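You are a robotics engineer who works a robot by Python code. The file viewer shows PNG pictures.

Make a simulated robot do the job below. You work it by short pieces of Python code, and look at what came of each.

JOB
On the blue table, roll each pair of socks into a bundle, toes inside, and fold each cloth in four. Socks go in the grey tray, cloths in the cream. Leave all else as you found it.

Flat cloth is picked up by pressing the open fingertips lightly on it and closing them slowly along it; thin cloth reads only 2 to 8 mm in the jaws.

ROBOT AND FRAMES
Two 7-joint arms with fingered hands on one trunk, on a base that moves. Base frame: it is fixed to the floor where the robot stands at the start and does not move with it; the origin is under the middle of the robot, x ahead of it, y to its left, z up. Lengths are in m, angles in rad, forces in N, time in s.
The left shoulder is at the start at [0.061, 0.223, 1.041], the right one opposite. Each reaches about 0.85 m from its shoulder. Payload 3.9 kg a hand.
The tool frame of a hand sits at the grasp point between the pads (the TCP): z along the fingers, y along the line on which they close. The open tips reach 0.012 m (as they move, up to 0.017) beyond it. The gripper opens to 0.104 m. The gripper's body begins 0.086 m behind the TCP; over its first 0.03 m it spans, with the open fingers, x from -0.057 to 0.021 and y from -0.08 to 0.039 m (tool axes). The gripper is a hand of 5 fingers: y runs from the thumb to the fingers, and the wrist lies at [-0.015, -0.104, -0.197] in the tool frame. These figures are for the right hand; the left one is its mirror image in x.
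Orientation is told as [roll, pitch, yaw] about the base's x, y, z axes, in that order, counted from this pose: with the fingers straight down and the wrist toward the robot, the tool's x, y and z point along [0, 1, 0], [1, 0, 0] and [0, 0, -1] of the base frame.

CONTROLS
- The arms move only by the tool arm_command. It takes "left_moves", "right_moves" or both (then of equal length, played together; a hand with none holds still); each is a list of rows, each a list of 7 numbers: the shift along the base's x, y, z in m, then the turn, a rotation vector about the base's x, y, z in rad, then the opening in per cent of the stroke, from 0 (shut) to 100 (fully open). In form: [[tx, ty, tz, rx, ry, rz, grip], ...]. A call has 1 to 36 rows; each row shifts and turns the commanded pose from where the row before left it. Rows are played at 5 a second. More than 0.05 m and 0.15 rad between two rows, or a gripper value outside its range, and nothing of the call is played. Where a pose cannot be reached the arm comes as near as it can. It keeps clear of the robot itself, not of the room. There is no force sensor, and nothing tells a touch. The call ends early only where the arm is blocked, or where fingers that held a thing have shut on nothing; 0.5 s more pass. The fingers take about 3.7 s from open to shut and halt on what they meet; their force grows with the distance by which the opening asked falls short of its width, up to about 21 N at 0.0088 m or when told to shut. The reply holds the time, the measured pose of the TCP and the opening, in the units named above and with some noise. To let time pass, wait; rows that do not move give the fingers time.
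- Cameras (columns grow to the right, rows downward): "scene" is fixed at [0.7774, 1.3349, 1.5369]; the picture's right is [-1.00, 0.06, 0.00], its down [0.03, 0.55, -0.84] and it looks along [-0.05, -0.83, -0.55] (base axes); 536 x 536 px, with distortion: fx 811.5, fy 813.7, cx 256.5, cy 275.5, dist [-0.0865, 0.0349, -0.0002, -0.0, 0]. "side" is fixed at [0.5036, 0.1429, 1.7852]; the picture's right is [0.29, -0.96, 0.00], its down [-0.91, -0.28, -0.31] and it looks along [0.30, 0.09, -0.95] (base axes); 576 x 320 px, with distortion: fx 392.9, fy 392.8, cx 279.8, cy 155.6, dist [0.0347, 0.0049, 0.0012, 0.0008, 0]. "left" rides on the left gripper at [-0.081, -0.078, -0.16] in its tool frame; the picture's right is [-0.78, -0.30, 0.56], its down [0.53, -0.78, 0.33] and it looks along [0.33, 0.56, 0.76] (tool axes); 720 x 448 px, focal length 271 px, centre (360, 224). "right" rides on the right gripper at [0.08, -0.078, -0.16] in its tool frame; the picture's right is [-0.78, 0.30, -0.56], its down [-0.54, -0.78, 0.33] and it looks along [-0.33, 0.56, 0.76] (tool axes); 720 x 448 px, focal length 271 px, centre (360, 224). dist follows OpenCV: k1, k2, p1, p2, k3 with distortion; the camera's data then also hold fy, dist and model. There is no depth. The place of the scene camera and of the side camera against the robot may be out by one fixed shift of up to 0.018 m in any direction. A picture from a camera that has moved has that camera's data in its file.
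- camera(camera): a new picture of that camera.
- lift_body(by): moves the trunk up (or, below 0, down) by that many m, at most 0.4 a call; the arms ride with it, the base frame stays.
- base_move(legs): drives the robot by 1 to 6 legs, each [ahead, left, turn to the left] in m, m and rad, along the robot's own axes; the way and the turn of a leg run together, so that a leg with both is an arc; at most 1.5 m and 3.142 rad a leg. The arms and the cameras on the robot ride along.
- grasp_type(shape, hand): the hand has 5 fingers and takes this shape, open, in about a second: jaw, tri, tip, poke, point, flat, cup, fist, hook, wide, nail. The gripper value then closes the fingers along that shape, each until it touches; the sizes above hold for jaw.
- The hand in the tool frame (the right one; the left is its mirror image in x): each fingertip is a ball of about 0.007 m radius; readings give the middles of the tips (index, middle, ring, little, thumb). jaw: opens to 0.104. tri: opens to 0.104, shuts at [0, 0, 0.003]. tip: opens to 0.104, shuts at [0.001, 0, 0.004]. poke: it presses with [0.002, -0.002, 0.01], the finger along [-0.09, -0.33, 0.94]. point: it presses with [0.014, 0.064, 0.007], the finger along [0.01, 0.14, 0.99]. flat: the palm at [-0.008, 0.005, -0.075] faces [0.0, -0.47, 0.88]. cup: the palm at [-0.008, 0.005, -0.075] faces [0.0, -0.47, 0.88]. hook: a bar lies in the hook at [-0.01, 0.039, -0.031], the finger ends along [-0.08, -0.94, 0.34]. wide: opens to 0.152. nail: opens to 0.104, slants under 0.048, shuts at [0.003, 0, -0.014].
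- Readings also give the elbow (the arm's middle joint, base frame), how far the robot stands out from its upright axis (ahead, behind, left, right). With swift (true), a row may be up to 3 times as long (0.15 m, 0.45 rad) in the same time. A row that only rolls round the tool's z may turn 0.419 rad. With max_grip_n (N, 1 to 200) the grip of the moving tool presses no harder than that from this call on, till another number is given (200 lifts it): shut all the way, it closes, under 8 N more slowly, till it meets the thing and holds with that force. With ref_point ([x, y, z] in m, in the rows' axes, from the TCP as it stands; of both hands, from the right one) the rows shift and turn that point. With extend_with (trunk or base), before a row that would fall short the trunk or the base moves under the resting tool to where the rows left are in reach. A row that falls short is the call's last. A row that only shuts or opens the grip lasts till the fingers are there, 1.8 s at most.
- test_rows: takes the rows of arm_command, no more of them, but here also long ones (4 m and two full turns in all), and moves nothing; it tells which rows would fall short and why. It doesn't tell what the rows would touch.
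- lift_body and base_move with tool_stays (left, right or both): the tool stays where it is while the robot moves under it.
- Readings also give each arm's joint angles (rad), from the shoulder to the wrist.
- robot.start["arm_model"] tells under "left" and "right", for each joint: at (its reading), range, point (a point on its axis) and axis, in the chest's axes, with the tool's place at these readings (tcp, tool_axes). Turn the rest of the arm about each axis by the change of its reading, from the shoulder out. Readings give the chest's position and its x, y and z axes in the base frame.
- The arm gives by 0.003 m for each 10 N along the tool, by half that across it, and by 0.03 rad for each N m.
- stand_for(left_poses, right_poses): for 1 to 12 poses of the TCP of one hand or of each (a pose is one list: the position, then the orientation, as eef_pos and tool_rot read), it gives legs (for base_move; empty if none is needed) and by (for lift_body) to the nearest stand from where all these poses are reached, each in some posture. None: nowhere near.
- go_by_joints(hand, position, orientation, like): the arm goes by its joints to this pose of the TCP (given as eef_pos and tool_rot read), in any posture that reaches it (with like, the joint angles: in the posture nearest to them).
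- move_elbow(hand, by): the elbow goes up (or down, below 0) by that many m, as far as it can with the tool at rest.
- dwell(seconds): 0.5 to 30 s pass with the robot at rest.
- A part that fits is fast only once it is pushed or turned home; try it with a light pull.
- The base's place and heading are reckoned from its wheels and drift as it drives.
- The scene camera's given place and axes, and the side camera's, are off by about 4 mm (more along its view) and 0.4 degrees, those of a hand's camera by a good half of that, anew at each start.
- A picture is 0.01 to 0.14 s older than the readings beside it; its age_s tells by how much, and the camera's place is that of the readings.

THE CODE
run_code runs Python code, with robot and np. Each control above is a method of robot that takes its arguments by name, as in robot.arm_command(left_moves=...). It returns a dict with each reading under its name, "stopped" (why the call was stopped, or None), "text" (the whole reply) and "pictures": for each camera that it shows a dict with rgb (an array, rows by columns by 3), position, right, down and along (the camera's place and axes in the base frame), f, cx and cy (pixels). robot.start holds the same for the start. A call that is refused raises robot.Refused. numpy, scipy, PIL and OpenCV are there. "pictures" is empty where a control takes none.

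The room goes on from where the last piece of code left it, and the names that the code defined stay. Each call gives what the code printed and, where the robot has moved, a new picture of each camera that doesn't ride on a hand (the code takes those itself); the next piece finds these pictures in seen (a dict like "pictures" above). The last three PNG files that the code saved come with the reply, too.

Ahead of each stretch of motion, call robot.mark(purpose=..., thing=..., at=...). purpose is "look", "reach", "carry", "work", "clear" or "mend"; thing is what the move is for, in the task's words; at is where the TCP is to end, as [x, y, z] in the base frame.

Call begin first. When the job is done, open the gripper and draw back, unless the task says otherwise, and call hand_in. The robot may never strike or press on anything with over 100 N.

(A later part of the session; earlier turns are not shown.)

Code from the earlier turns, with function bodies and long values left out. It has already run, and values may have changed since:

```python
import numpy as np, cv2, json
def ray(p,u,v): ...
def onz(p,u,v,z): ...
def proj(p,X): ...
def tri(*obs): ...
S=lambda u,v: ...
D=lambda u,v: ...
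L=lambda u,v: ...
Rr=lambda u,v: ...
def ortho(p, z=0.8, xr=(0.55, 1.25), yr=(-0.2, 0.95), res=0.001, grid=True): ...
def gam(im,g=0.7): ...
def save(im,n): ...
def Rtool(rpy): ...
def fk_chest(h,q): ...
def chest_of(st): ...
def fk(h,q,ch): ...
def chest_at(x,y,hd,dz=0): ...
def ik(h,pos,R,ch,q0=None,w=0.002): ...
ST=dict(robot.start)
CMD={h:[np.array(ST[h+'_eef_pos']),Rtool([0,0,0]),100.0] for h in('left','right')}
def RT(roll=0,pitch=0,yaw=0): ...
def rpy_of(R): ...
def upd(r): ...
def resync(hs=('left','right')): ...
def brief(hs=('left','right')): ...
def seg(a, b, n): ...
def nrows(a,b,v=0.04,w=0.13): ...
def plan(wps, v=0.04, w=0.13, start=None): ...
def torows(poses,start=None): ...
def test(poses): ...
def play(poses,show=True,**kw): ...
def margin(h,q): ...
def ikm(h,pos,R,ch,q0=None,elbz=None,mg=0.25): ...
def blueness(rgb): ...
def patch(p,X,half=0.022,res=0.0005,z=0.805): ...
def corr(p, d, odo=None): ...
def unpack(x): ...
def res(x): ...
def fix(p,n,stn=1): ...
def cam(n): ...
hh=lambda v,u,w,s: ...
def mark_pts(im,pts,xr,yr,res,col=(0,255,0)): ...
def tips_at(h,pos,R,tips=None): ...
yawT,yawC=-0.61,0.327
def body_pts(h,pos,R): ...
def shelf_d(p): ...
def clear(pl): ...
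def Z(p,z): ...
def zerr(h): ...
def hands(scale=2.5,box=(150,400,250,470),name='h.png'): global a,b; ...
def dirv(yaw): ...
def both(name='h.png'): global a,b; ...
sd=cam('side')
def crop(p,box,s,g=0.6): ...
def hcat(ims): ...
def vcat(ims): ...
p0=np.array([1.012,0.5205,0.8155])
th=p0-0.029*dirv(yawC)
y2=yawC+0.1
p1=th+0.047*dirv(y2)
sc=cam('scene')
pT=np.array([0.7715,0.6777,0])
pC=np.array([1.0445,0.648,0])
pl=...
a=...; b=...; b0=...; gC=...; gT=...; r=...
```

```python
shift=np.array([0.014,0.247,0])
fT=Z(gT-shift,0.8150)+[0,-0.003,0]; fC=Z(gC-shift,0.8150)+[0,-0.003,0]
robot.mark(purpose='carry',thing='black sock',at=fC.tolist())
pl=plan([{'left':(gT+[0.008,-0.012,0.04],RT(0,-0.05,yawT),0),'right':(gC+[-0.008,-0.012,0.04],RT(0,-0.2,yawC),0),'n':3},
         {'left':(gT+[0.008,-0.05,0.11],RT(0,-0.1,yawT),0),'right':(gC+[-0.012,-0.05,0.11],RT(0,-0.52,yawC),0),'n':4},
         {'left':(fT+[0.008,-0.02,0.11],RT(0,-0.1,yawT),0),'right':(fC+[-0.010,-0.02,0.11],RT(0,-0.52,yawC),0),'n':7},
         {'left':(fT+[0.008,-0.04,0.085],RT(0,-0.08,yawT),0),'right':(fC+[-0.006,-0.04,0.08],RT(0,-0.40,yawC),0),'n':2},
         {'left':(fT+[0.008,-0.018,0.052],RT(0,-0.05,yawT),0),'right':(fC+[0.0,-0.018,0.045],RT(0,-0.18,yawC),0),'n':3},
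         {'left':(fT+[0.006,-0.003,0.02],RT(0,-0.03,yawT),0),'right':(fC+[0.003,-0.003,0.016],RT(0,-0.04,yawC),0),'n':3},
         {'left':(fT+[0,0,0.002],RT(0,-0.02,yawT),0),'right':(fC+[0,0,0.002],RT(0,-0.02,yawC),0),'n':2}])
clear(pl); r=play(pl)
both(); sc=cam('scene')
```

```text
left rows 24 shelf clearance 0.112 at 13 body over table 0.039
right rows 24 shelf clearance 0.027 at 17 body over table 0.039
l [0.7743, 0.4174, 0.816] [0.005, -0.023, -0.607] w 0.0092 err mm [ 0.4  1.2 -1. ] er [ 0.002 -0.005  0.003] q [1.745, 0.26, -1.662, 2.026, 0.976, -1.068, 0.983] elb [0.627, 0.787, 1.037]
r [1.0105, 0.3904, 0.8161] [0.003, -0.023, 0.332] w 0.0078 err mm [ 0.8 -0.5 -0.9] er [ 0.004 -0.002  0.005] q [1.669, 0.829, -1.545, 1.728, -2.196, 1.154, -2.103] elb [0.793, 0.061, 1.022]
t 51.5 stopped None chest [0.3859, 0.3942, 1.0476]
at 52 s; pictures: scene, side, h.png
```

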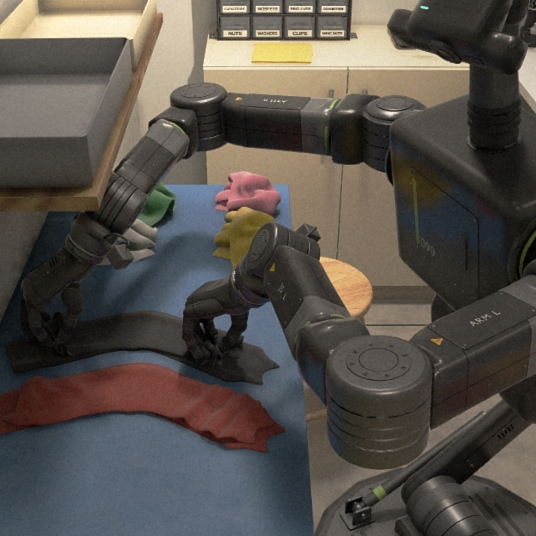

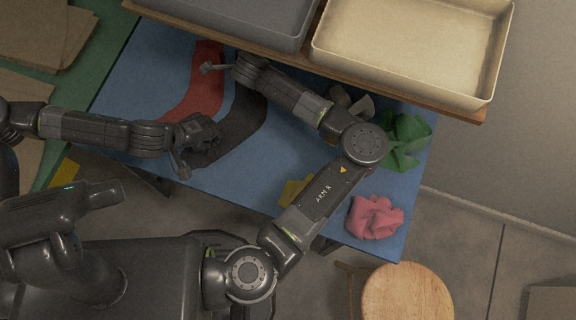

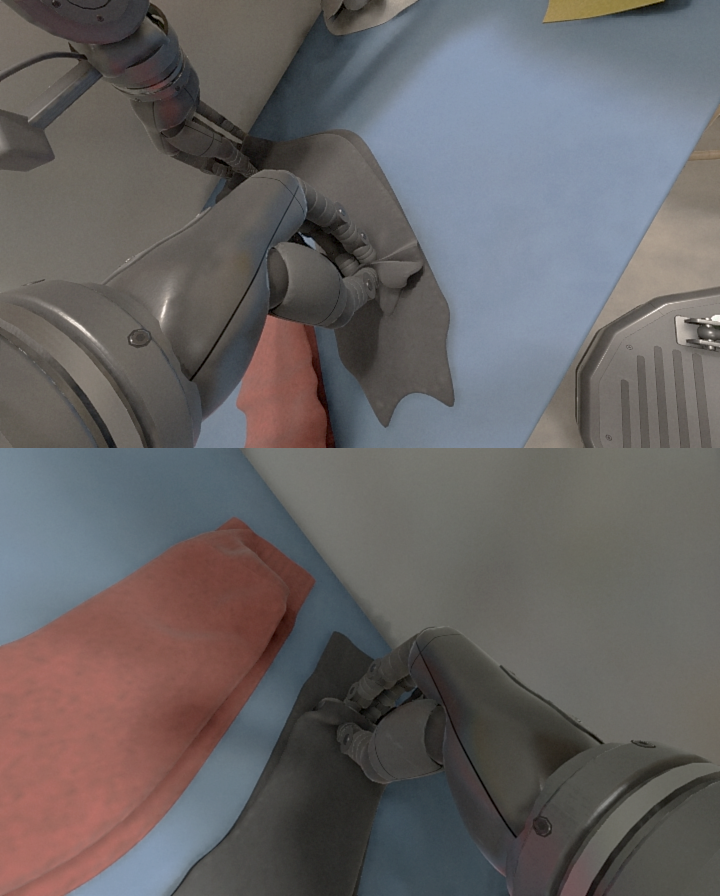

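```python
robot.mark(purpose='clear',thing='black sock',at=Z(fC,0.85).tolist())
zz=0.8135
oT=Z(fT,zz)-0.024*dirv(yawT); oC=Z(fC,zz)+0.026*dirv(yawC)
pl=plan([{'left':(Z(fT,zz),None,0),'right':(Z(fC,zz),None,0),'n':2},
         {'left':(oT,None,55),'right':(oC,None,52),'n':11},{'left':(None,None,55),'n':1},
         {'left':(Z(oT,0.85)+[-0.01,0.0,0],None,55),'right':(Z(oC,0.85)+[-0.015,-0.02,0],RT(0,-0.1,yawC),52),'n':3}])
r=play(pl)
both(); sc=cam('scene')
xr=(0.66,1.14);yr=(0.25,0.65)
save(hcat([gam(ortho(p,0.805,xr,yr,0.0008),0.5) for p in(a,b,sc)]),'o.png')
```

```text
l [0.745, 0.431, 0.8488] [0.005, -0.023, -0.607] w 0.0575 err mm [ 0.8  1.  -1.2] er [ 0.002 -0.005  0.003] q [1.815, 0.325, -1.609, 2.155, 1.045, -1.127, 1.023] elb [0.616, 0.804, 1.059]
r [1.0192, 0.3795, 0.8493] [-0.002, -0.099, 0.33] w 0.0545 err mm [-0.1  0.2 -0.7] er [-0.002  0.     0.003] q [1.728, 0.88, -1.546, 1.777, -2.217, 1.148, -2.096] elb [0.787, 0.047, 1.035]
t 56.7 stopped None chest [0.3865, 0.3944, 1.0465]
at 57 s; pictures: scene, side, h.png, o.png
```

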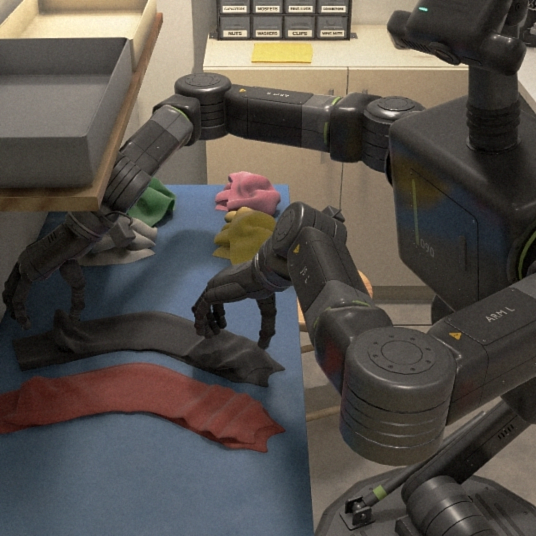

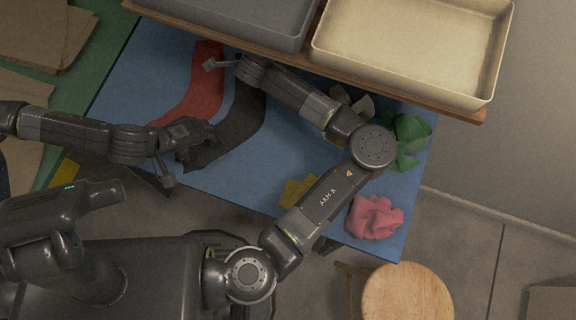

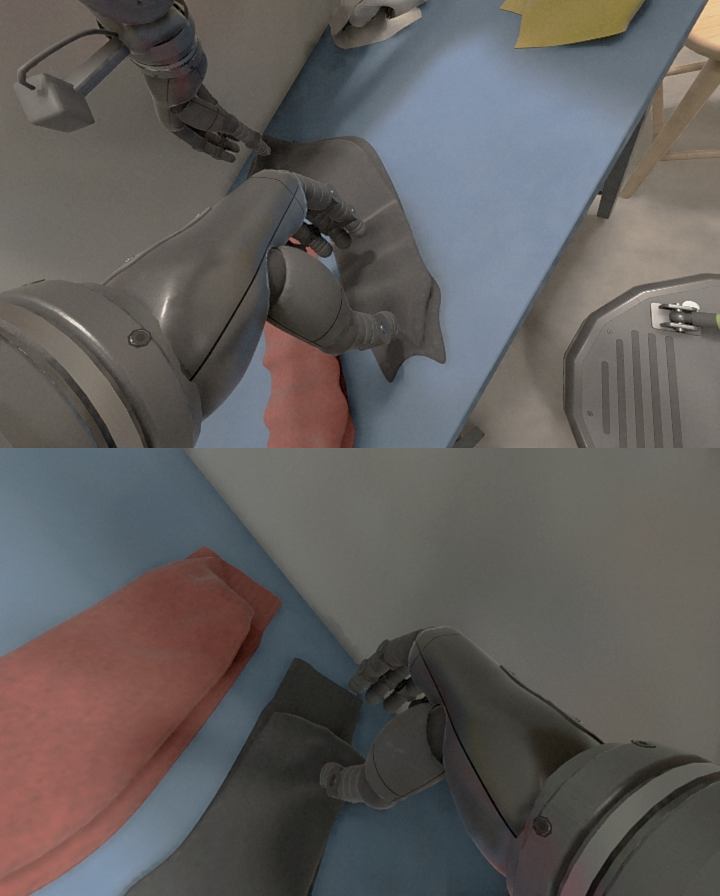

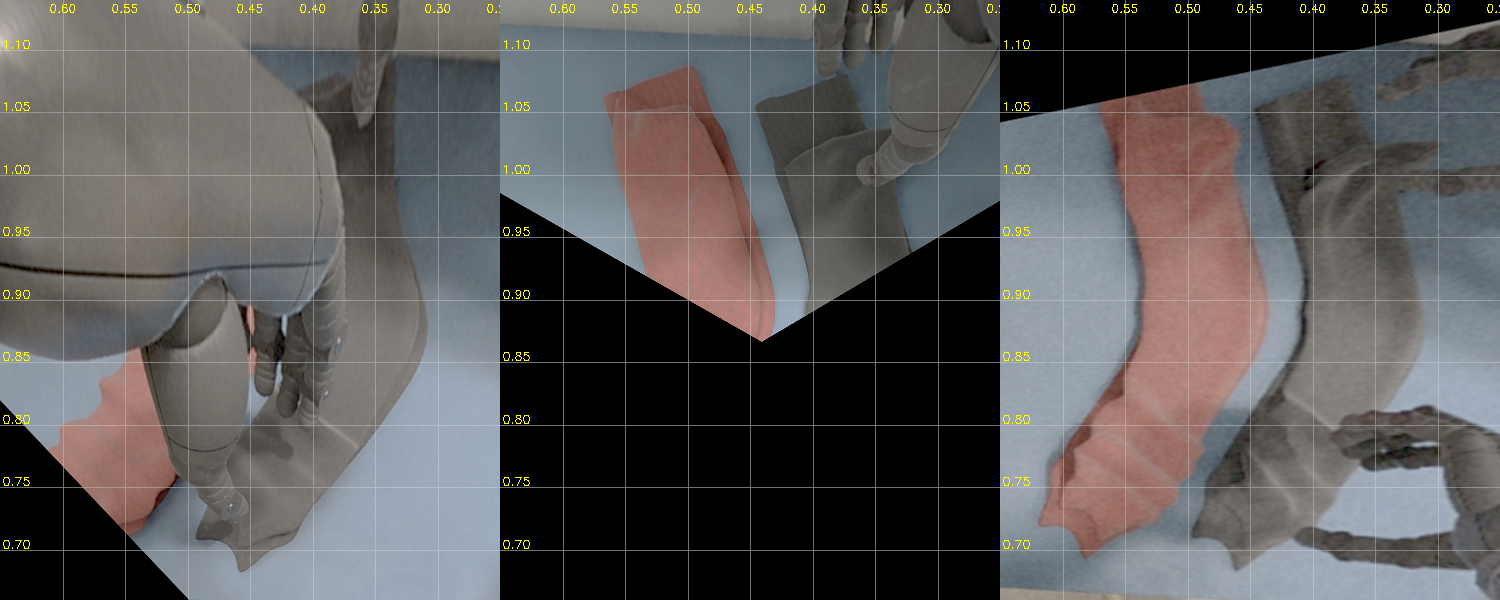

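```python
def enh(im,lo=1,hi=99.5):
    f=im.astype(np.float32); l,h_=np.percentile(f,[lo,hi]); return (255*np.clip((f-l)/(h_-l),0,1)**0.8).astype(np.uint8)
def zc(p,box,s):
    c0,r0,c1,r1=box; return enh(cv2.resize(p['rgb'][r0:r1,c0:c1],None,fx=s,fy=s,interpolation=cv2.INTER_CUBIC))
def avg(n,k=4):
    ps=[cam(n) for i in range(k)]; q=dict(ps[0]); q['rgb']=np.mean([p['rgb'] for p in ps],0).astype(np.uint8); return q
b=avg('right'); sc=avg('scene',6)
save(hcat([zc(b,(230,195,390,375),4),zc(sc,(0,290,120,390),7)]),'h.png'); print(ST['time'])
```

```text
56.7
at 57 s; pictures: h.png
```

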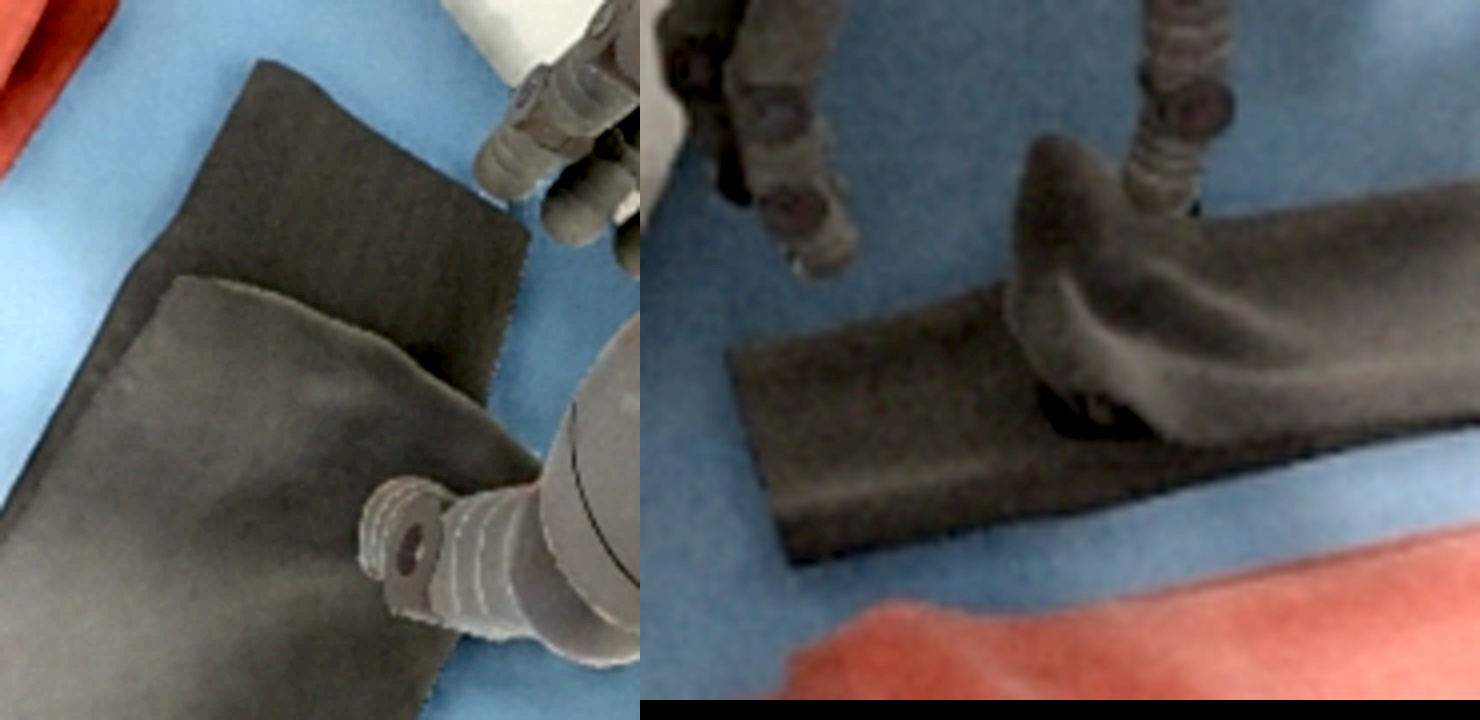

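```python
a=avg('left',3)
xr=(0.66,0.86);yr=(0.33,0.53)
yF=-0.60
th=np.array([0.711,0.4635,0]); g=33; half=0.0075+0.052*g/100
pT=th+half*dirv(yF)
tips=[[-0.0059,half,0.004],[0.0109,half,0.004],[0.0267,half,0],[0.0007,-half,0.0025]]
im=[mark_pts(enh(ortho(p,0.803,xr,yr,0.0004)),tips_at('left',pT,RT(0,0,yF),tips),xr,yr,0.0004) for p in(a,sc)]
save(hcat(im),'o.png'); print(pT)
for pp,pitch in[([0.80,0.40,0.83],0.6),([0.80,0.40,0.83],0.8),([0.88,0.36,0.84],0.7)]:
    q,e,pts=ikm('left',np.array(pp),RT(0,pitch,yF),chest_of(ST)); print(pp,pitch,e.round(4),q.round(2),pts[3].round(2),pts[5].round(2))
q,e,pts=ikm('right',np.array([0.80,0.14,0.92]),RT(0,-0.3,1.2),chest_of(ST)); print(e.round(4),q.round(2),pts[3].round(2),pts[5].round(2))
```

```text
[0.7314 0.4496 0.    ]
[0.8, 0.4, 0.83] 0.6 0.0 [ 1.75 -0.15 -1.53  1.28  1.54 -1.57  0.49] [0.67 0.66 1.04] [0.83 0.4  1.05]
[0.8, 0.4, 0.83] 0.8 0.0001 [ 1.75 -0.3  -1.56  1.    1.62 -1.72  0.37] [0.68 0.61 1.04] [0.87 0.37 1.04]
[0.88, 0.36, 0.84] 0.7 0.0324 [ 1.8  -0.4  -1.57  0.74  1.62 -1.58  0.21] [0.67 0.58 1.05] [0.9  0.37 1.06]
0.1244 [ 2.97  1.95 -2.13  2.48 -1.4   1.41 -3.  ] [ 0.57 -0.11  0.94] [0.7  0.09 1.13]
at 57 s; pictures: o.png
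```

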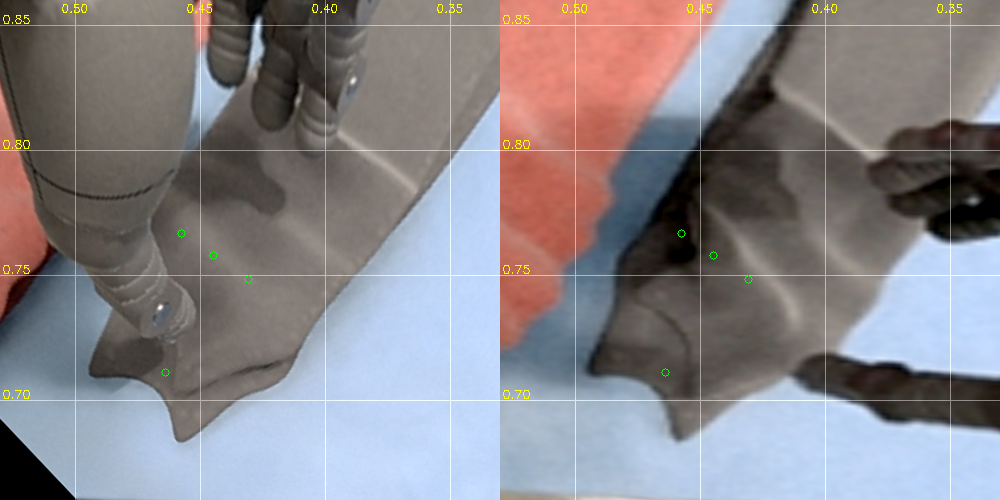

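```python
th=np.array([0.714,0.462,0]); g=36; half=0.0075+0.052*g/100
pT=th+half*dirv(yF)
robot.mark(purpose='reach',thing='toes of the black socks',at=Z(pT,0.813).tolist())
pl=plan([{'left':(Z(pT,0.828),RT(0,-0.01,yF),g),'right':([0.95,0.27,0.875],RT(0,-0.25,0.42),52),'n':4},
         {'left':(Z(pT,0.8125),None,g),'right':([0.90,0.16,0.915],RT(0,-0.35,0.55),52),'n':4},{'left':(None,None,g),'n':1}])
clear(pl); r=play(pl)
gT=Z(pT,0.8125)+0.015*dirv(yF)
r=play(plan([{'left':(gT,None,0),'n':7},{'left':(None,None,0),'n':2}]))
print(ST['left_fingertips'])
a=avg('left',2); b=avg('right',2); sc=avg('scene',4)
save(vcat([hcat([zc(a,(290,190,490,390),3),zc(sc,(170,290,310,410),5)]),gam(b['rgb'])]),'h.png')
```

```text
left rows 9 shelf clearance 0.181 at 0 body over table 0.034
right rows 9 shelf clearance 0.026 at 1 body over table 0.080
l [0.7364, 0.4479, 0.8142] [0.0, -0.021, -0.599] w 0.0375 err mm [0.8 0.7 1.7] er [-0.006 -0.009  0.001] q [1.749, 0.386, -1.679, 2.194, 0.937, -1.086, 1.04] elb [0.604, 0.821, 1.037]
r [0.8995, 0.1603, 0.9139] [-0.005, -0.353, 0.55] w 0.0545 err mm [-0.5  0.3 -1.1] er [-0.002 -0.005 -0.002] q [1.747, 1.864, -1.478, 2.274, -1.799, 0.67, -2.808] elb [0.53, -0.129, 1.043]
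t 59.0 stopped None chest [0.3845, 0.3933, 1.0474]
l [0.7487, 0.4395, 0.8136] [0.0, -0.017, -0.597] w 0.0119 err mm [0.7 0.8 1.1] er [-0.004 -0.006  0.003] q [1.745, 0.349, -1.674, 2.138, 0.955, -1.08, 1.021] elb [0.612, 0.811, 1.037]
t 61.3 stopped None chest [0.3846, 0.3931, 1.0473]
[[-0.0061, 0.0093, 0.003], [0.0109, 0.0101, 0.0017], [0.0274, 0.0083, -0.0003], [0.0424, 0.0105, -0.012], [-0.0012, -0.0079, 0.0009]]
at 61 s; pictures: scene, side, h.png
```

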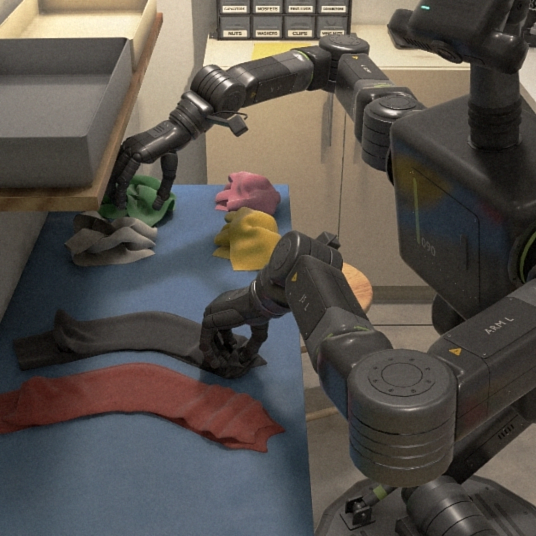

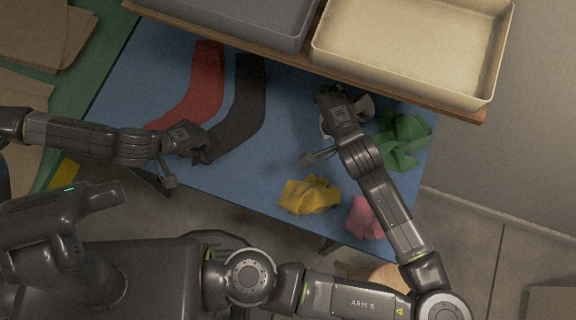

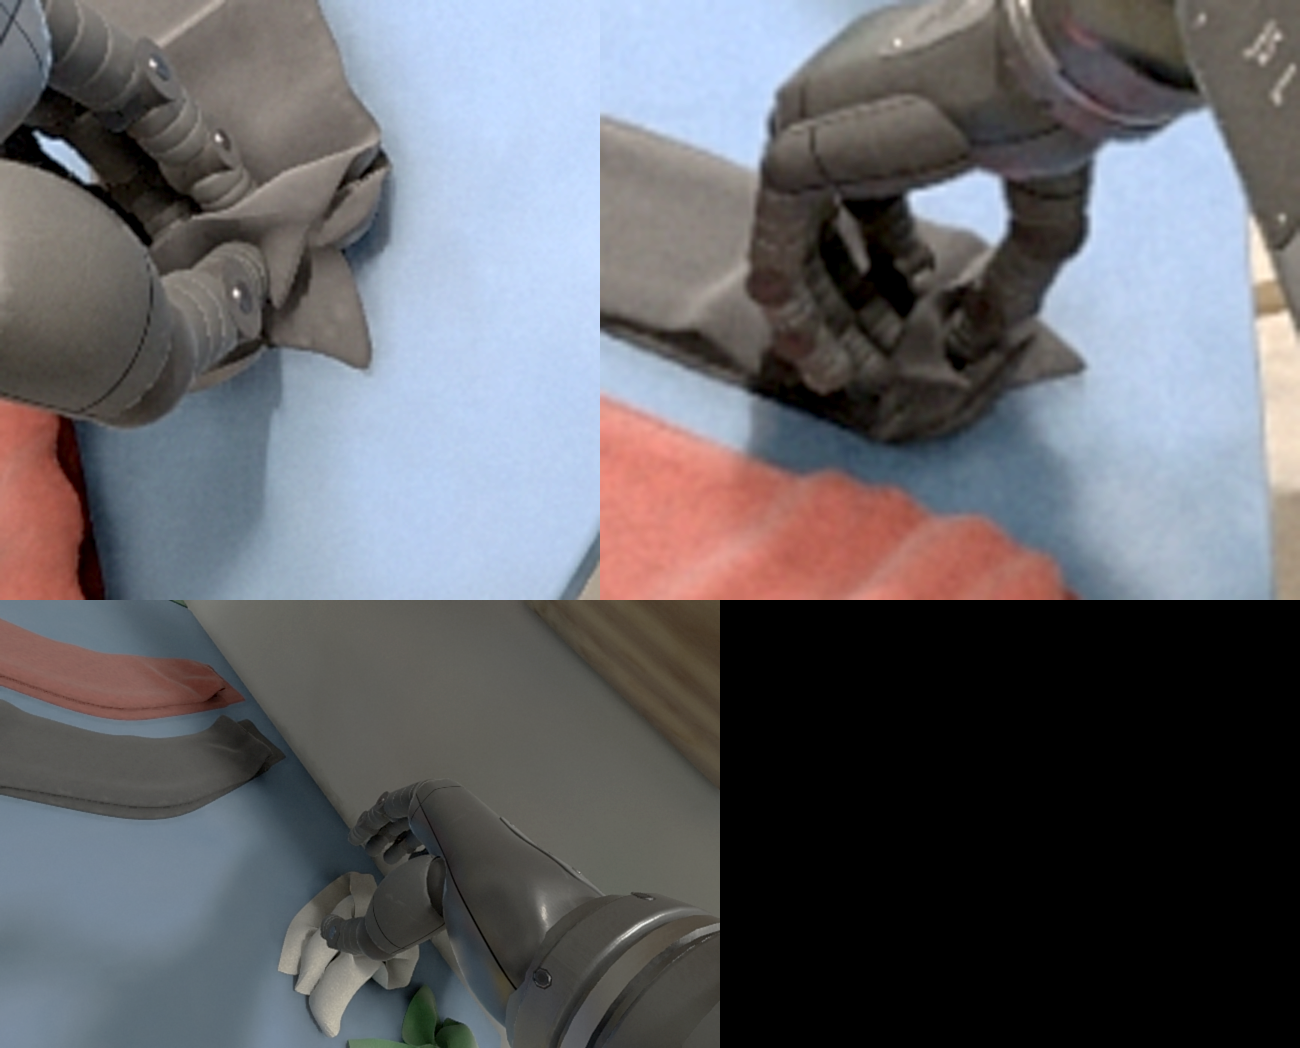

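```python
robot.mark(purpose='work',thing='black socks',at=(gT+0.06*dirv(yF)).tolist())
d=dirv(yF)
pl=plan([{'left':(gT+0.004*d+[0,0,0.02],RT(0,0.12,yF),0),'n':2},{'left':(gT+0.024*d+[0,0,0.036],RT(0,0.38,yF),0),'n':2}])
r=play(pl)
def look3(abox=(290,170,510,400),sbox=(150,280,310,410),bb=None):
    global a,b,sc
    a=avg('left',2); sc=avg('scene',4)
    ims=[zc(a,abox,2.6),zc(sc,sbox,4.5)]
    if bb: b=avg('right',2); ims.append(zc(b,bb,2.5))
    save(hcat(ims),'h.png')
look3()
```

```text
l [0.7679, 0.4268, 0.847] [0.002, 0.379, -0.597] w 0.0051 err mm [ 0.1  1.6 -1.5] er [ 0.001 -0.002  0.002] q [1.892, 0.096, -1.625, 1.723, 1.529, -1.304, 0.709] elb [0.648, 0.738, 1.086]
t 63.0 stopped None chest [0.3851, 0.3929, 1.0474]
at 63 s; pictures: scene, side, h.png
```

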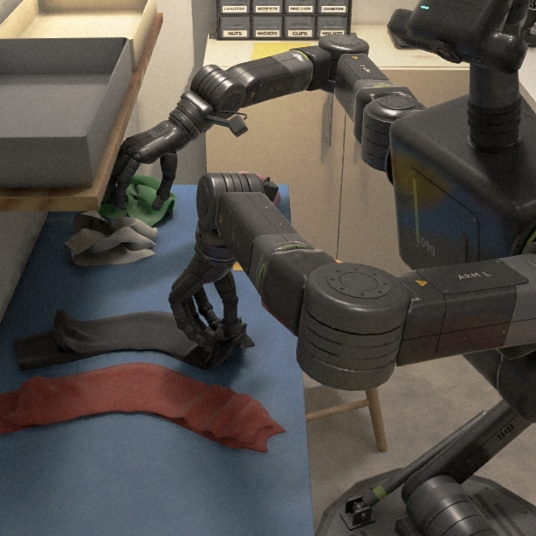

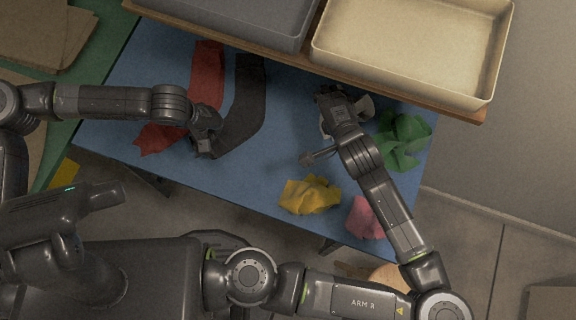

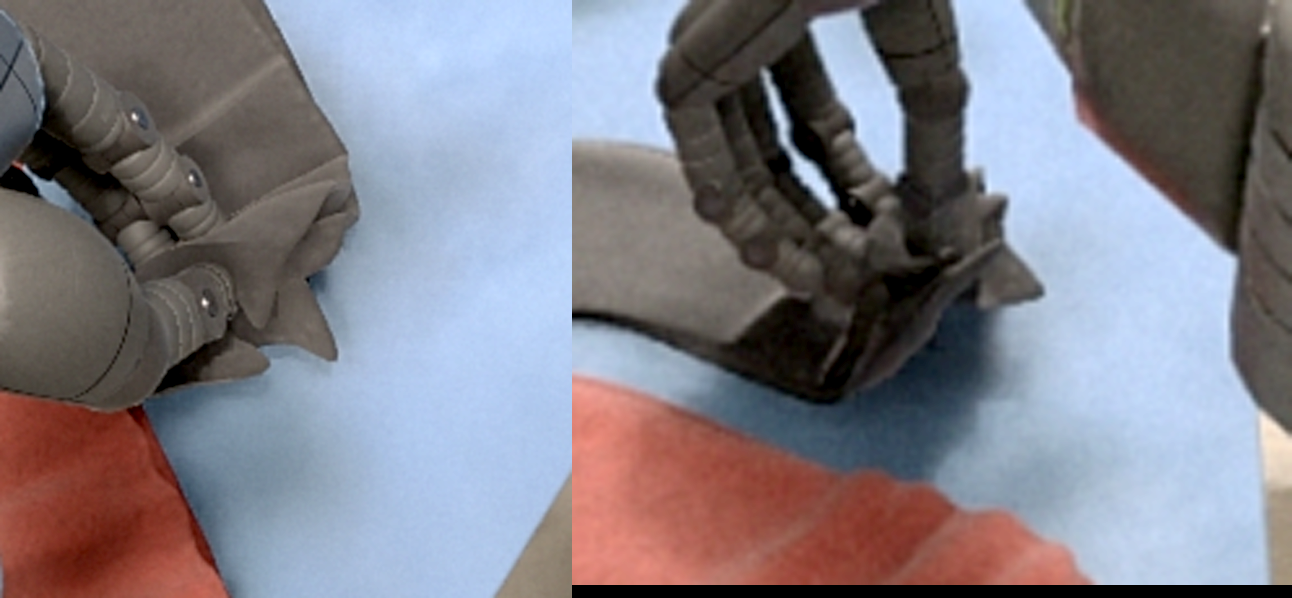

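```python
pl=plan([{'left':(gT+0.05*d+[0,0,0.032],RT(0,0.58,yF),0),'n':2},{'left':(gT+0.07*d+[0,0,0.014],RT(0,0.68,yF),0),'n':2}])
clear(pl); r=play(pl)
look3(sbox=(130,270,290,400))
xr=(0.66,1.12);yr=(0.27,0.57)
save(hcat([enh(ortho(p,0.805,xr,yr,0.0008)) for p in(a,sc,avg('side',3))]),'o.png')
```

```text
left rows 4 shelf clearance 0.024 at 2 body over table 0.022
l [0.8067, 0.401, 0.8251] [0.0, 0.677, -0.597] w 0.0049 err mm [ 0.9  1.8 -1.4] er [-0.002 -0.002  0.003] q [1.801, -0.215, -1.62, 1.148, 1.651, -1.562, 0.424] elb [0.673, 0.639, 1.055]
t 64.5 stopped None chest [0.3854, 0.3925, 1.0471]
at 64 s; pictures: scene, side, h.png, o.png
```

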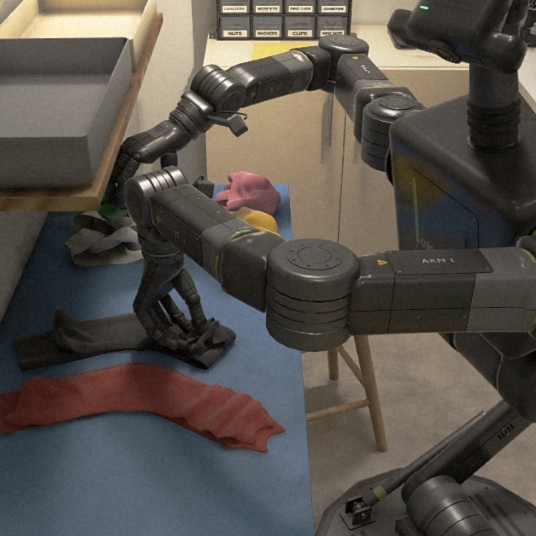

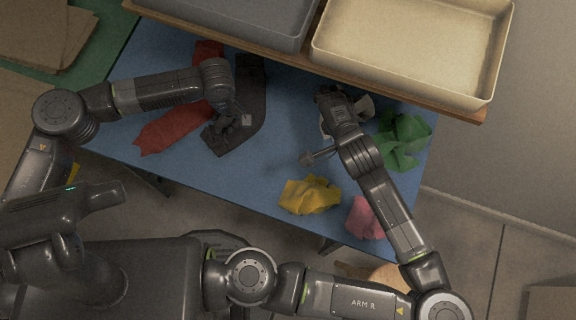

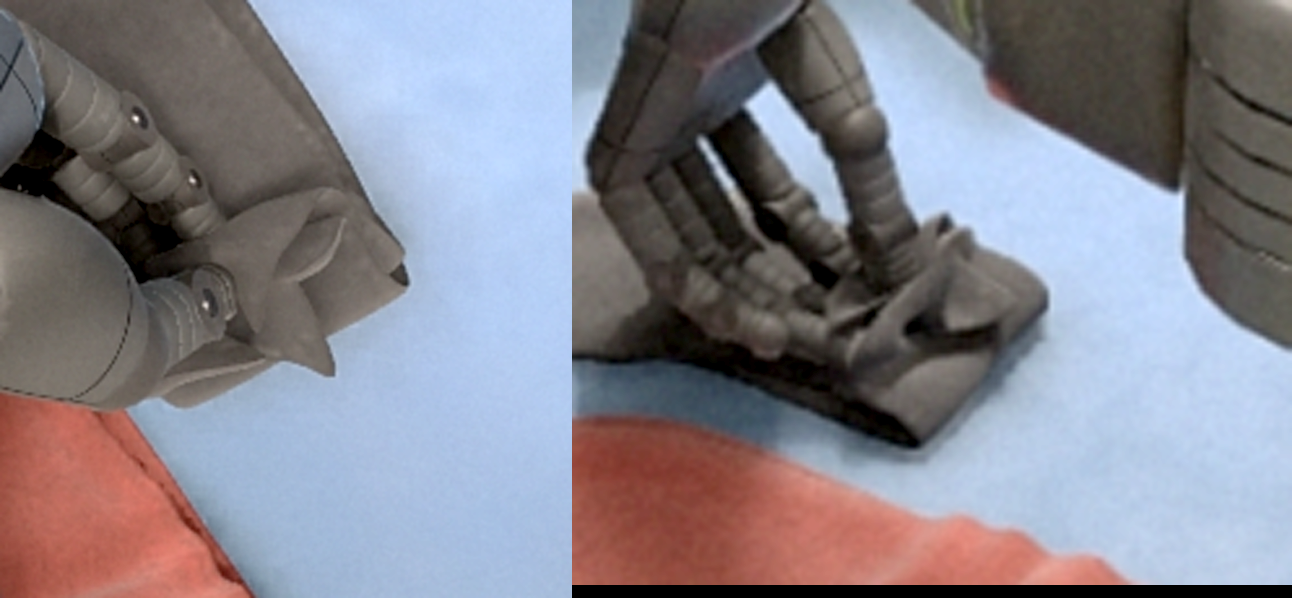

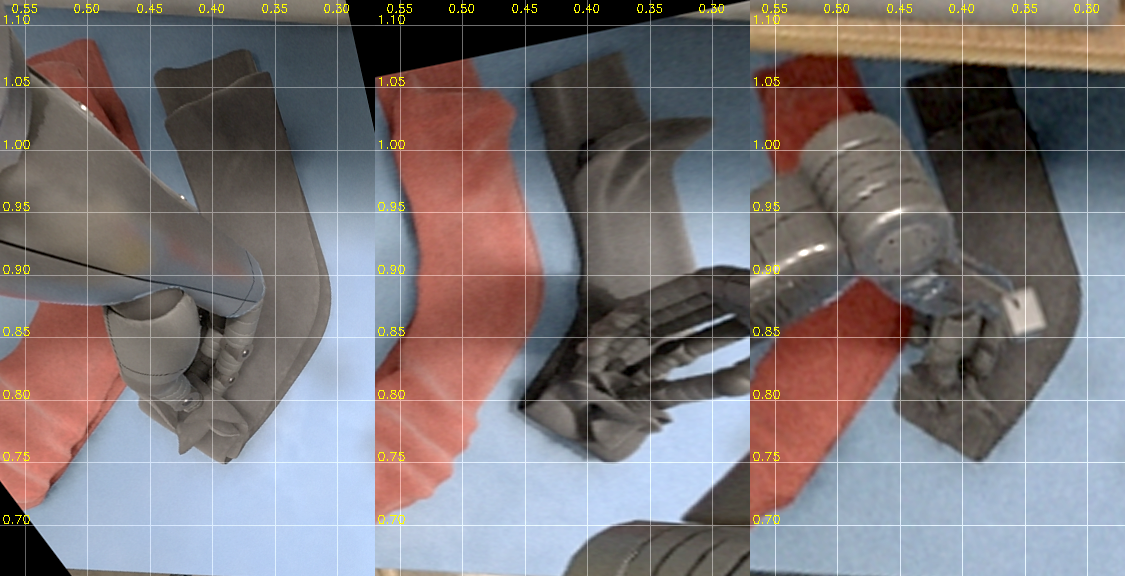

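```python
p=CMD['left'][0].copy()
pl=plan([{'left':(p+0.012*d+[0,0,0.011],RT(0,0.6,yF),30),'n':6},{'left':(p+0.008*d+[0,0,0.04],RT(0,0.35,yF),45),'n':3},{'left':(p-0.025*d+[0,0,0.045],RT(0,0.0,yF),50),'n':3}])
clear(pl); r=play(pl)
look3(abox=(290,150,510,380),sbox=(130,280,290,410))
def top(xr,yr,z=0.805,res=0.0008,cams=('left','scene','side'),pts=None):
    global a,b,sc,sd
    ims=[]
    for n in cams:
        p_=avg(n,2 if n in('left','right') else 4)
        if n=='left': a=p_
        elif n=='right': b=p_
        elif n=='scene': sc=p_
        else: sd=p_
        im=enh(ortho(p_,z,xr,yr,res))
        if pts is not None: mark_pts(im,pts,xr,yr,res)
        ims.append(im)
    save(hcat(ims),'o.png')
top((0.70,0.98),(0.27,0.52),res=0.0006)
```

```text
left rows 12 shelf clearance 0.014 at 5 body over table 0.025
l [0.786, 0.4147, 0.87] [0.002, -0.002, -0.599] w 0.0513 err mm [ 0.8  1.4 -1.5] er [ 0.001 -0.003  0.001] q [1.826, 0.243, -1.553, 1.965, 1.159, -1.133, 0.894] elb [0.63, 0.781, 1.065]
t 67.4 stopped None chest [0.3853, 0.3927, 1.0472]
at 67 s; pictures: scene, side, h.png, o.png
```

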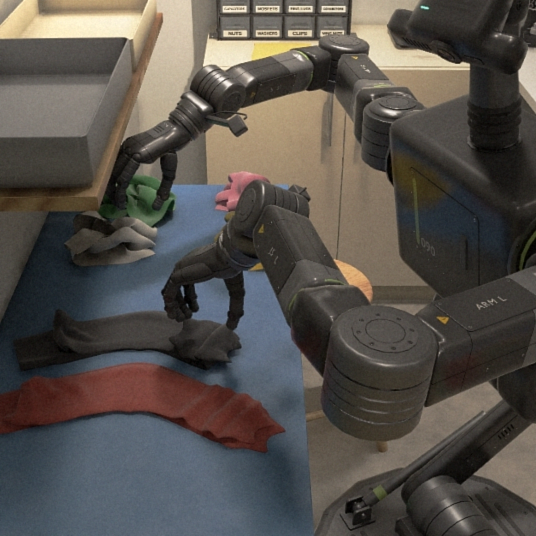

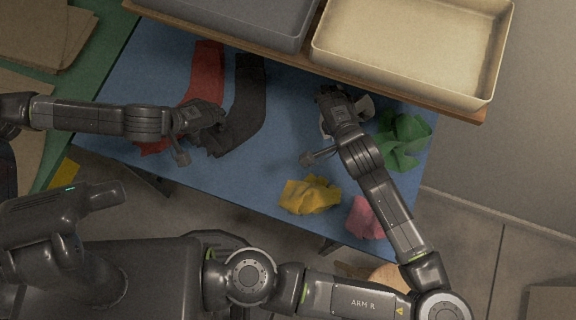

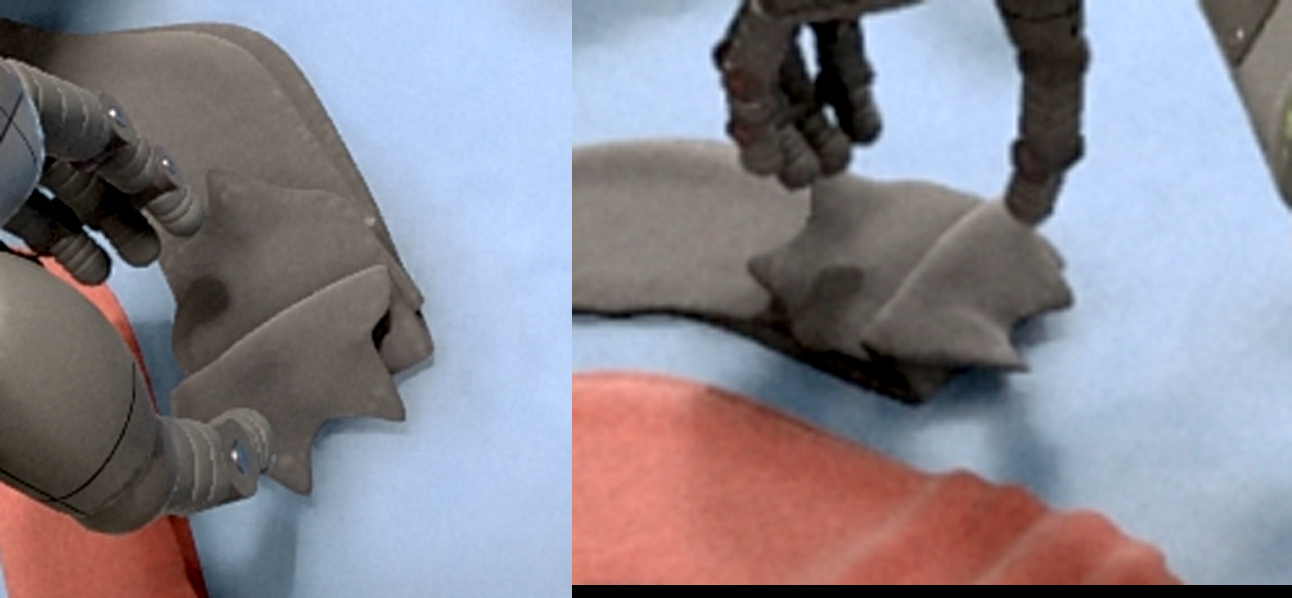

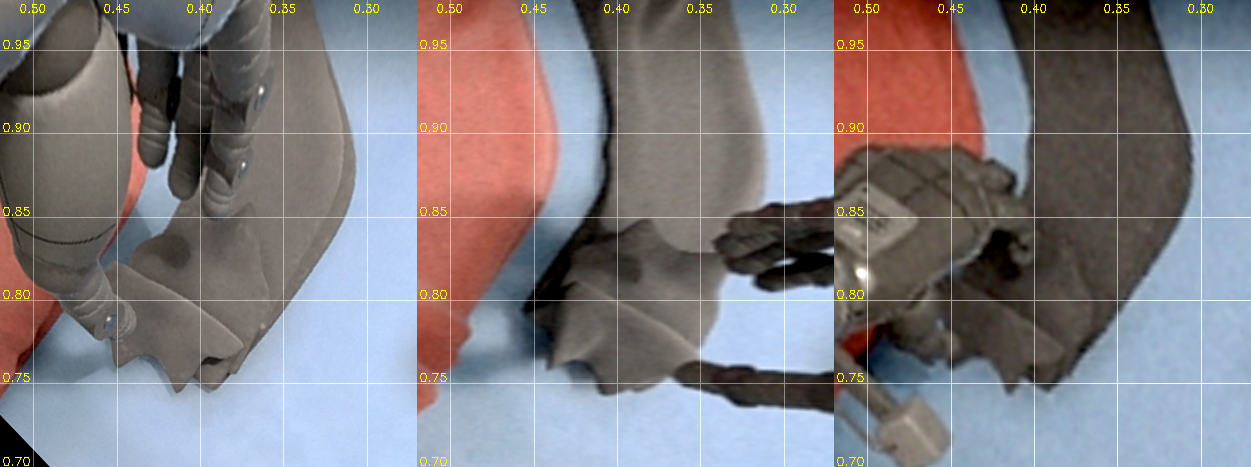

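```python
def U(box,s,u,v,off=0): return (box[0]+(u-off+.5)/s-.5, box[1]+(v+.5)/s-.5)
ab=(290,150,510,380); sb=(130,280,290,410)
for n,(u,v),(u2,v2) in[('tip a',(403,420),(1072,303)),('tip b',(307,493),(1028,369)),('notch',(335,421),(1010,335)),('rev crease R',(385,266),(1003,200)),('rev crease L',(172,400),(862,345)),('inner tip',(209,171),(812,180))]:
    print(n,tri((a,*U(ab,2.6,u,v)),(sc,*U(sb,4.5,u2,v2,572))))
print(onz(a,*U(ab,2.6,433,355),0.808),onz(sc,*U(sb,4.5,918,402,572),0.803))
```

```text
tip a (array([0.7435, 0.4141, 0.8094]), [0.0001, 0.0001])
tip b (array([0.7585, 0.4486, 0.811 ]), [0.0002, 0.0002])
notch (array([0.7633, 0.426 , 0.8064]), [0.0005, 0.0005])
rev crease R (array([0.7646, 0.3759, 0.8228]), [0.0001, 0.0001])
rev crease L (array([0.8099, 0.4486, 0.8229]), [0.0001, 0.0001])
inner tip (array([0.8287, 0.3745, 0.8355]), [0.0036, 0.0036])
[0.7448 0.3928 0.808 ] [0.7932 0.453  0.803 ]
at 67 s; pictures: none, as the robot has not moved
```

```python
def halfw(g): return 0.0075+0.0515*g/100
def by_finger(tip,yaw,pitch,g,gact=None,roll=0):
    R=RT(roll,pitch,yaw); return (np.array(tip)-R@np.array([0,halfw(g if gact is None else gact),0.0038]),R,g)
def by_thumb(tip,yaw,pitch,g,gact=None,roll=0):
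    R=RT(roll,pitch,yaw); return (np.array(tip)-R@np.array([0,-halfw(g if gact is None else gact),0.0028]),R,g)
def Lw(h,*ws): return [dict({h:w[0]},n=w[1]) for w in ws]
c=np.array([0.769,0.421,0]); yF=-0.58; d=dirv(yF)
f=Z(c+0.042*d,0.8135)
robot.mark(purpose='work',thing='black socks',at=f.tolist())
pl=plan(Lw('left',(by_finger(f+[0,0,0.022],yF,-0.1,48),2),(by_finger(f,yF,-0.075,48),3)))
r=play(pl); a0=avg('left',2)
pl=plan(Lw('left',(by_finger(f,yF,-0.09,32),3),(by_finger(f,yF,0.1,20),3),(by_finger(f,yF,0.3,0,10),4),(by_finger(f,yF,0.3,0,10),1)))
r=play(pl); print(ST['left_fingertips'])
a=avg('left',2); sc=avg('scene',4)
save(hcat([zc(a0,(300,190,500,400),2.3),zc(a,(300,190,500,400),2.3),zc(sc,(140,290,270,400),4.4)]),'h.png')
```

```text
l [0.778, 0.4176, 0.8149] [0.002, -0.084, -0.578] w 0.0502 err mm [1.  1.9 0. ] er [-0.003 -0.009  0.002] q [1.702, 0.284, -1.651, 2.054, 0.873, -1.068, 1.035] elb [0.623, 0.793, 1.024]
t 68.9 stopped None chest [0.3844, 0.3929, 1.0477]
l [0.796, 0.4053, 0.82] [0.003, 0.297, -0.578] w 0.0 err mm [ 1.   1.3 -0.9] er [ 0.001 -0.004  0.001] q [1.792, 0.051, -1.616, 1.656, 1.375, -1.257, 0.726] elb [0.656, 0.724, 1.054]
t 71.8 stopped None chest [0.3851, 0.3926, 1.0476]
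[[-0.0064, 0.0039, 0.0048], [0.0103, 0.0054, 0.0052], [0.0267, 0.0005, 0.001], [0.0426, 0.0024, -0.0119], [0.0004, -0.0153, 0.0041]]
at 72 s; pictures: scene, side, h.png
```

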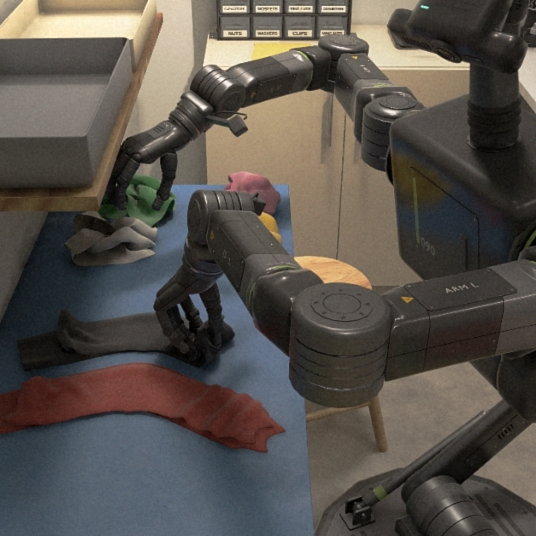

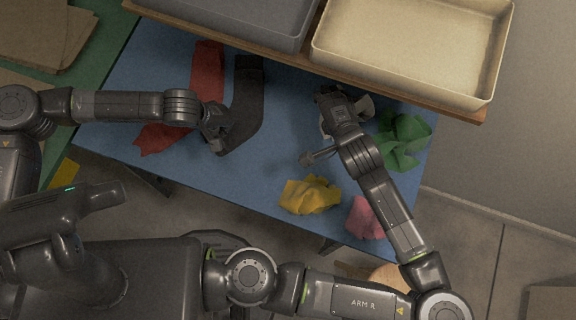

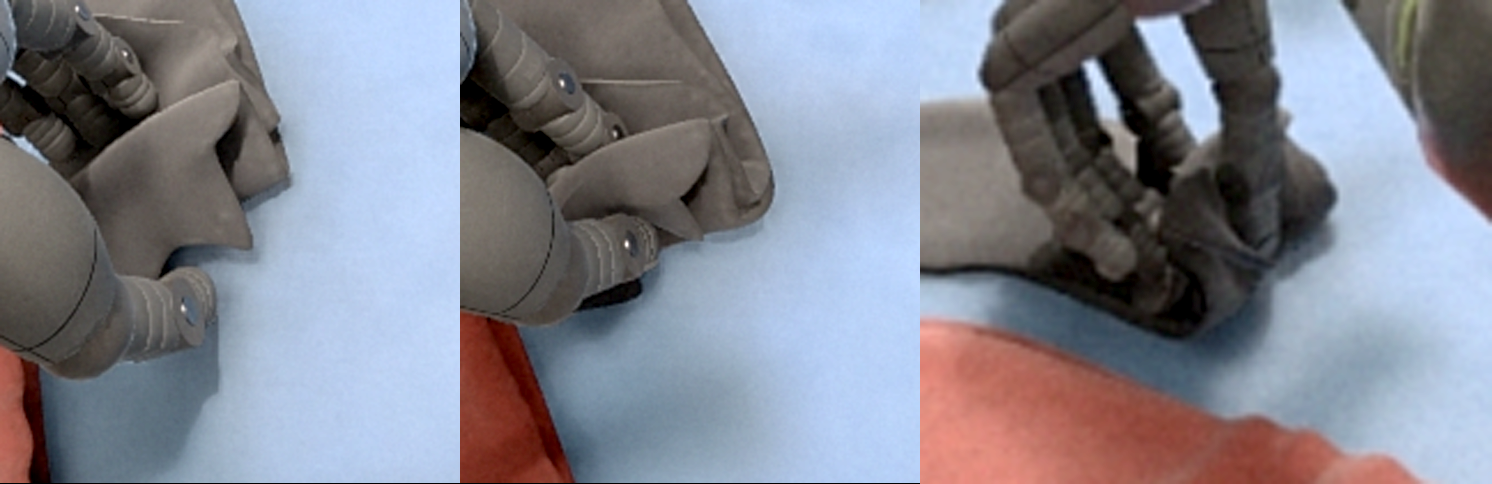

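```python
pl=plan(Lw('left',(by_finger(f+0.002*d+[0,0,0.016],yF,0.42,0,6),2),(by_finger(f+0.022*d+[0,0,0.018],yF,0.62,0,6),2),(by_finger(f+0.04*d+[0,0,0.003],yF,0.72,0,6),2)))
clear(pl); r=play(pl); print(ST['left_fingertips'])
a=avg('left',2); sc=avg('scene',4); sd=avg('side',4)
save(hcat([zc(a,(300,170,510,400),2.3),zc(sc,(120,280,250,390),4.6),zc(sd,(185,95,275,175),5)]),'h.png')
```

```text
left rows 6 shelf clearance 0.009 at 3 body over table 0.020
l [0.8341, 0.3808, 0.8247] [0.002, 0.719, -0.576] w 0.0 err mm [ 1.1  1.7 -1.6] er [ 0.001 -0.002  0.003] q [1.796, -0.379, -1.634, 0.834, 1.674, -1.607, 0.293] elb [0.673, 0.586, 1.051]
t 73.9 stopped None chest [0.3858, 0.3925, 1.0465]
[[-0.0064, 0.0039, 0.0048], [0.0108, 0.0041, 0.0039], [0.0267, 0.0005, 0.001], [0.0426, 0.0024, -0.0119], [-0.0001, -0.0155, 0.0039]]
at 74 s; pictures: scene, side, h.png
```

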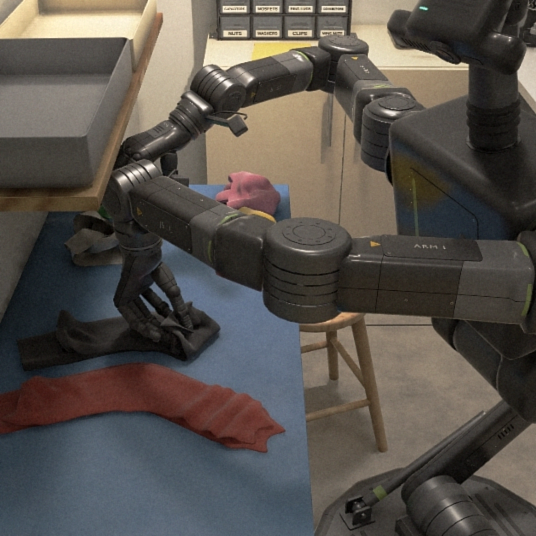

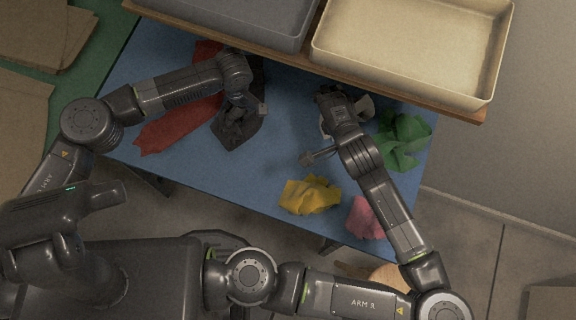

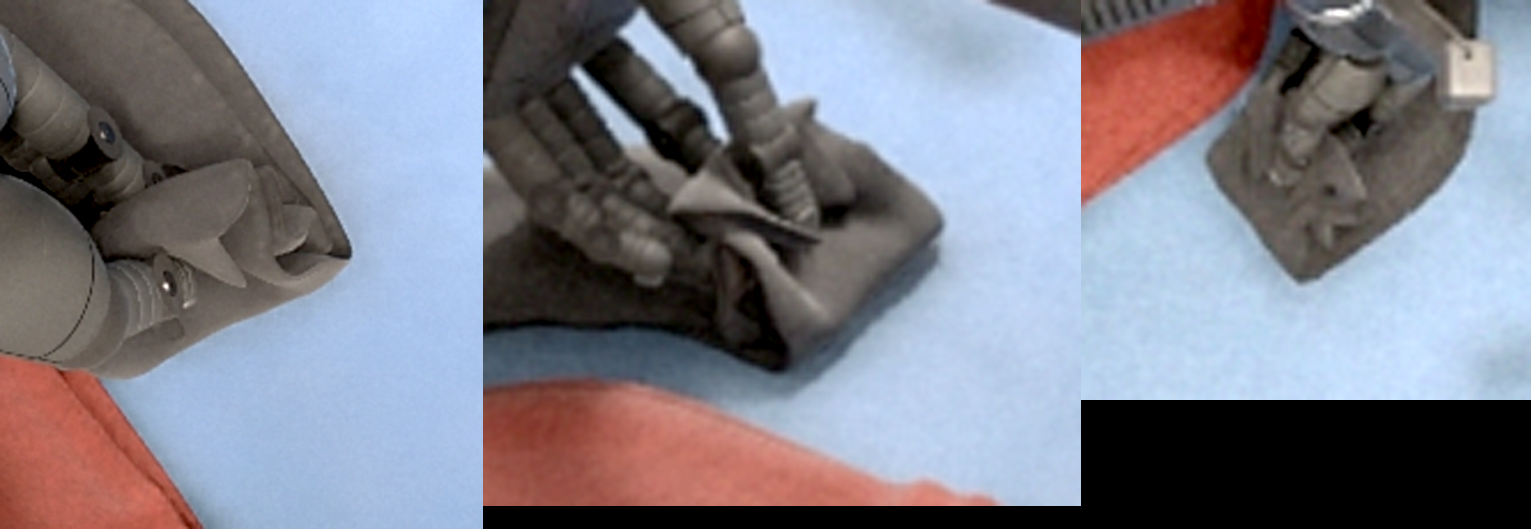

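```python
t0=CMD['left'][0]+CMD['left'][1]@np.array([0,-0.0135,0.004]); print(t0)
pl=plan(Lw('left',(by_thumb(t0+0.004*d+[0,0,-0.001],yF,0.42,16),3),(by_thumb(t0+0.008*d+[0,0,-0.004],yF,0.13,33),3),
   (by_thumb(Z(t0+0.035*d,0.824),yF+0.05,-0.12,40),4),(by_thumb(Z(t0+0.04*d,0.855),yF+0.1,-0.1,45),2),(by_thumb(Z(t0-0.035*d,0.875),yF+0.2,-0.1,50),3)))
clear(pl); r=play(pl)
a=avg('left',2); sc=avg('scene',4); sd=avg('side',4)
save(hcat([zc(a,(300,150,510,380),2.3),zc(sc,(110,280,240,390),4.6),zc(sd,(185,85,275,165),5)]),'h.png')
top((0.74,1.0),(0.27,0.50),z=0.81,res=0.0006)
```

```text
[0.8223 0.3861 0.8322]
left rows 15 shelf clearance 0.017 at 0 body over table 0.025
l [0.8244, 0.3953, 0.88] [0.002, -0.105, -0.382] w 0.051 err mm [ 0.9  2.2 -1.1] er [-0.    -0.005 -0.002] q [1.869, 0.143, -1.6, 1.892, 0.991, -1.169, 1.183] elb [0.643, 0.752, 1.079]
t 77.3 stopped None chest [0.3849, 0.3929, 1.0475]
at 77 s; pictures: scene, side, h.png, o.png
```

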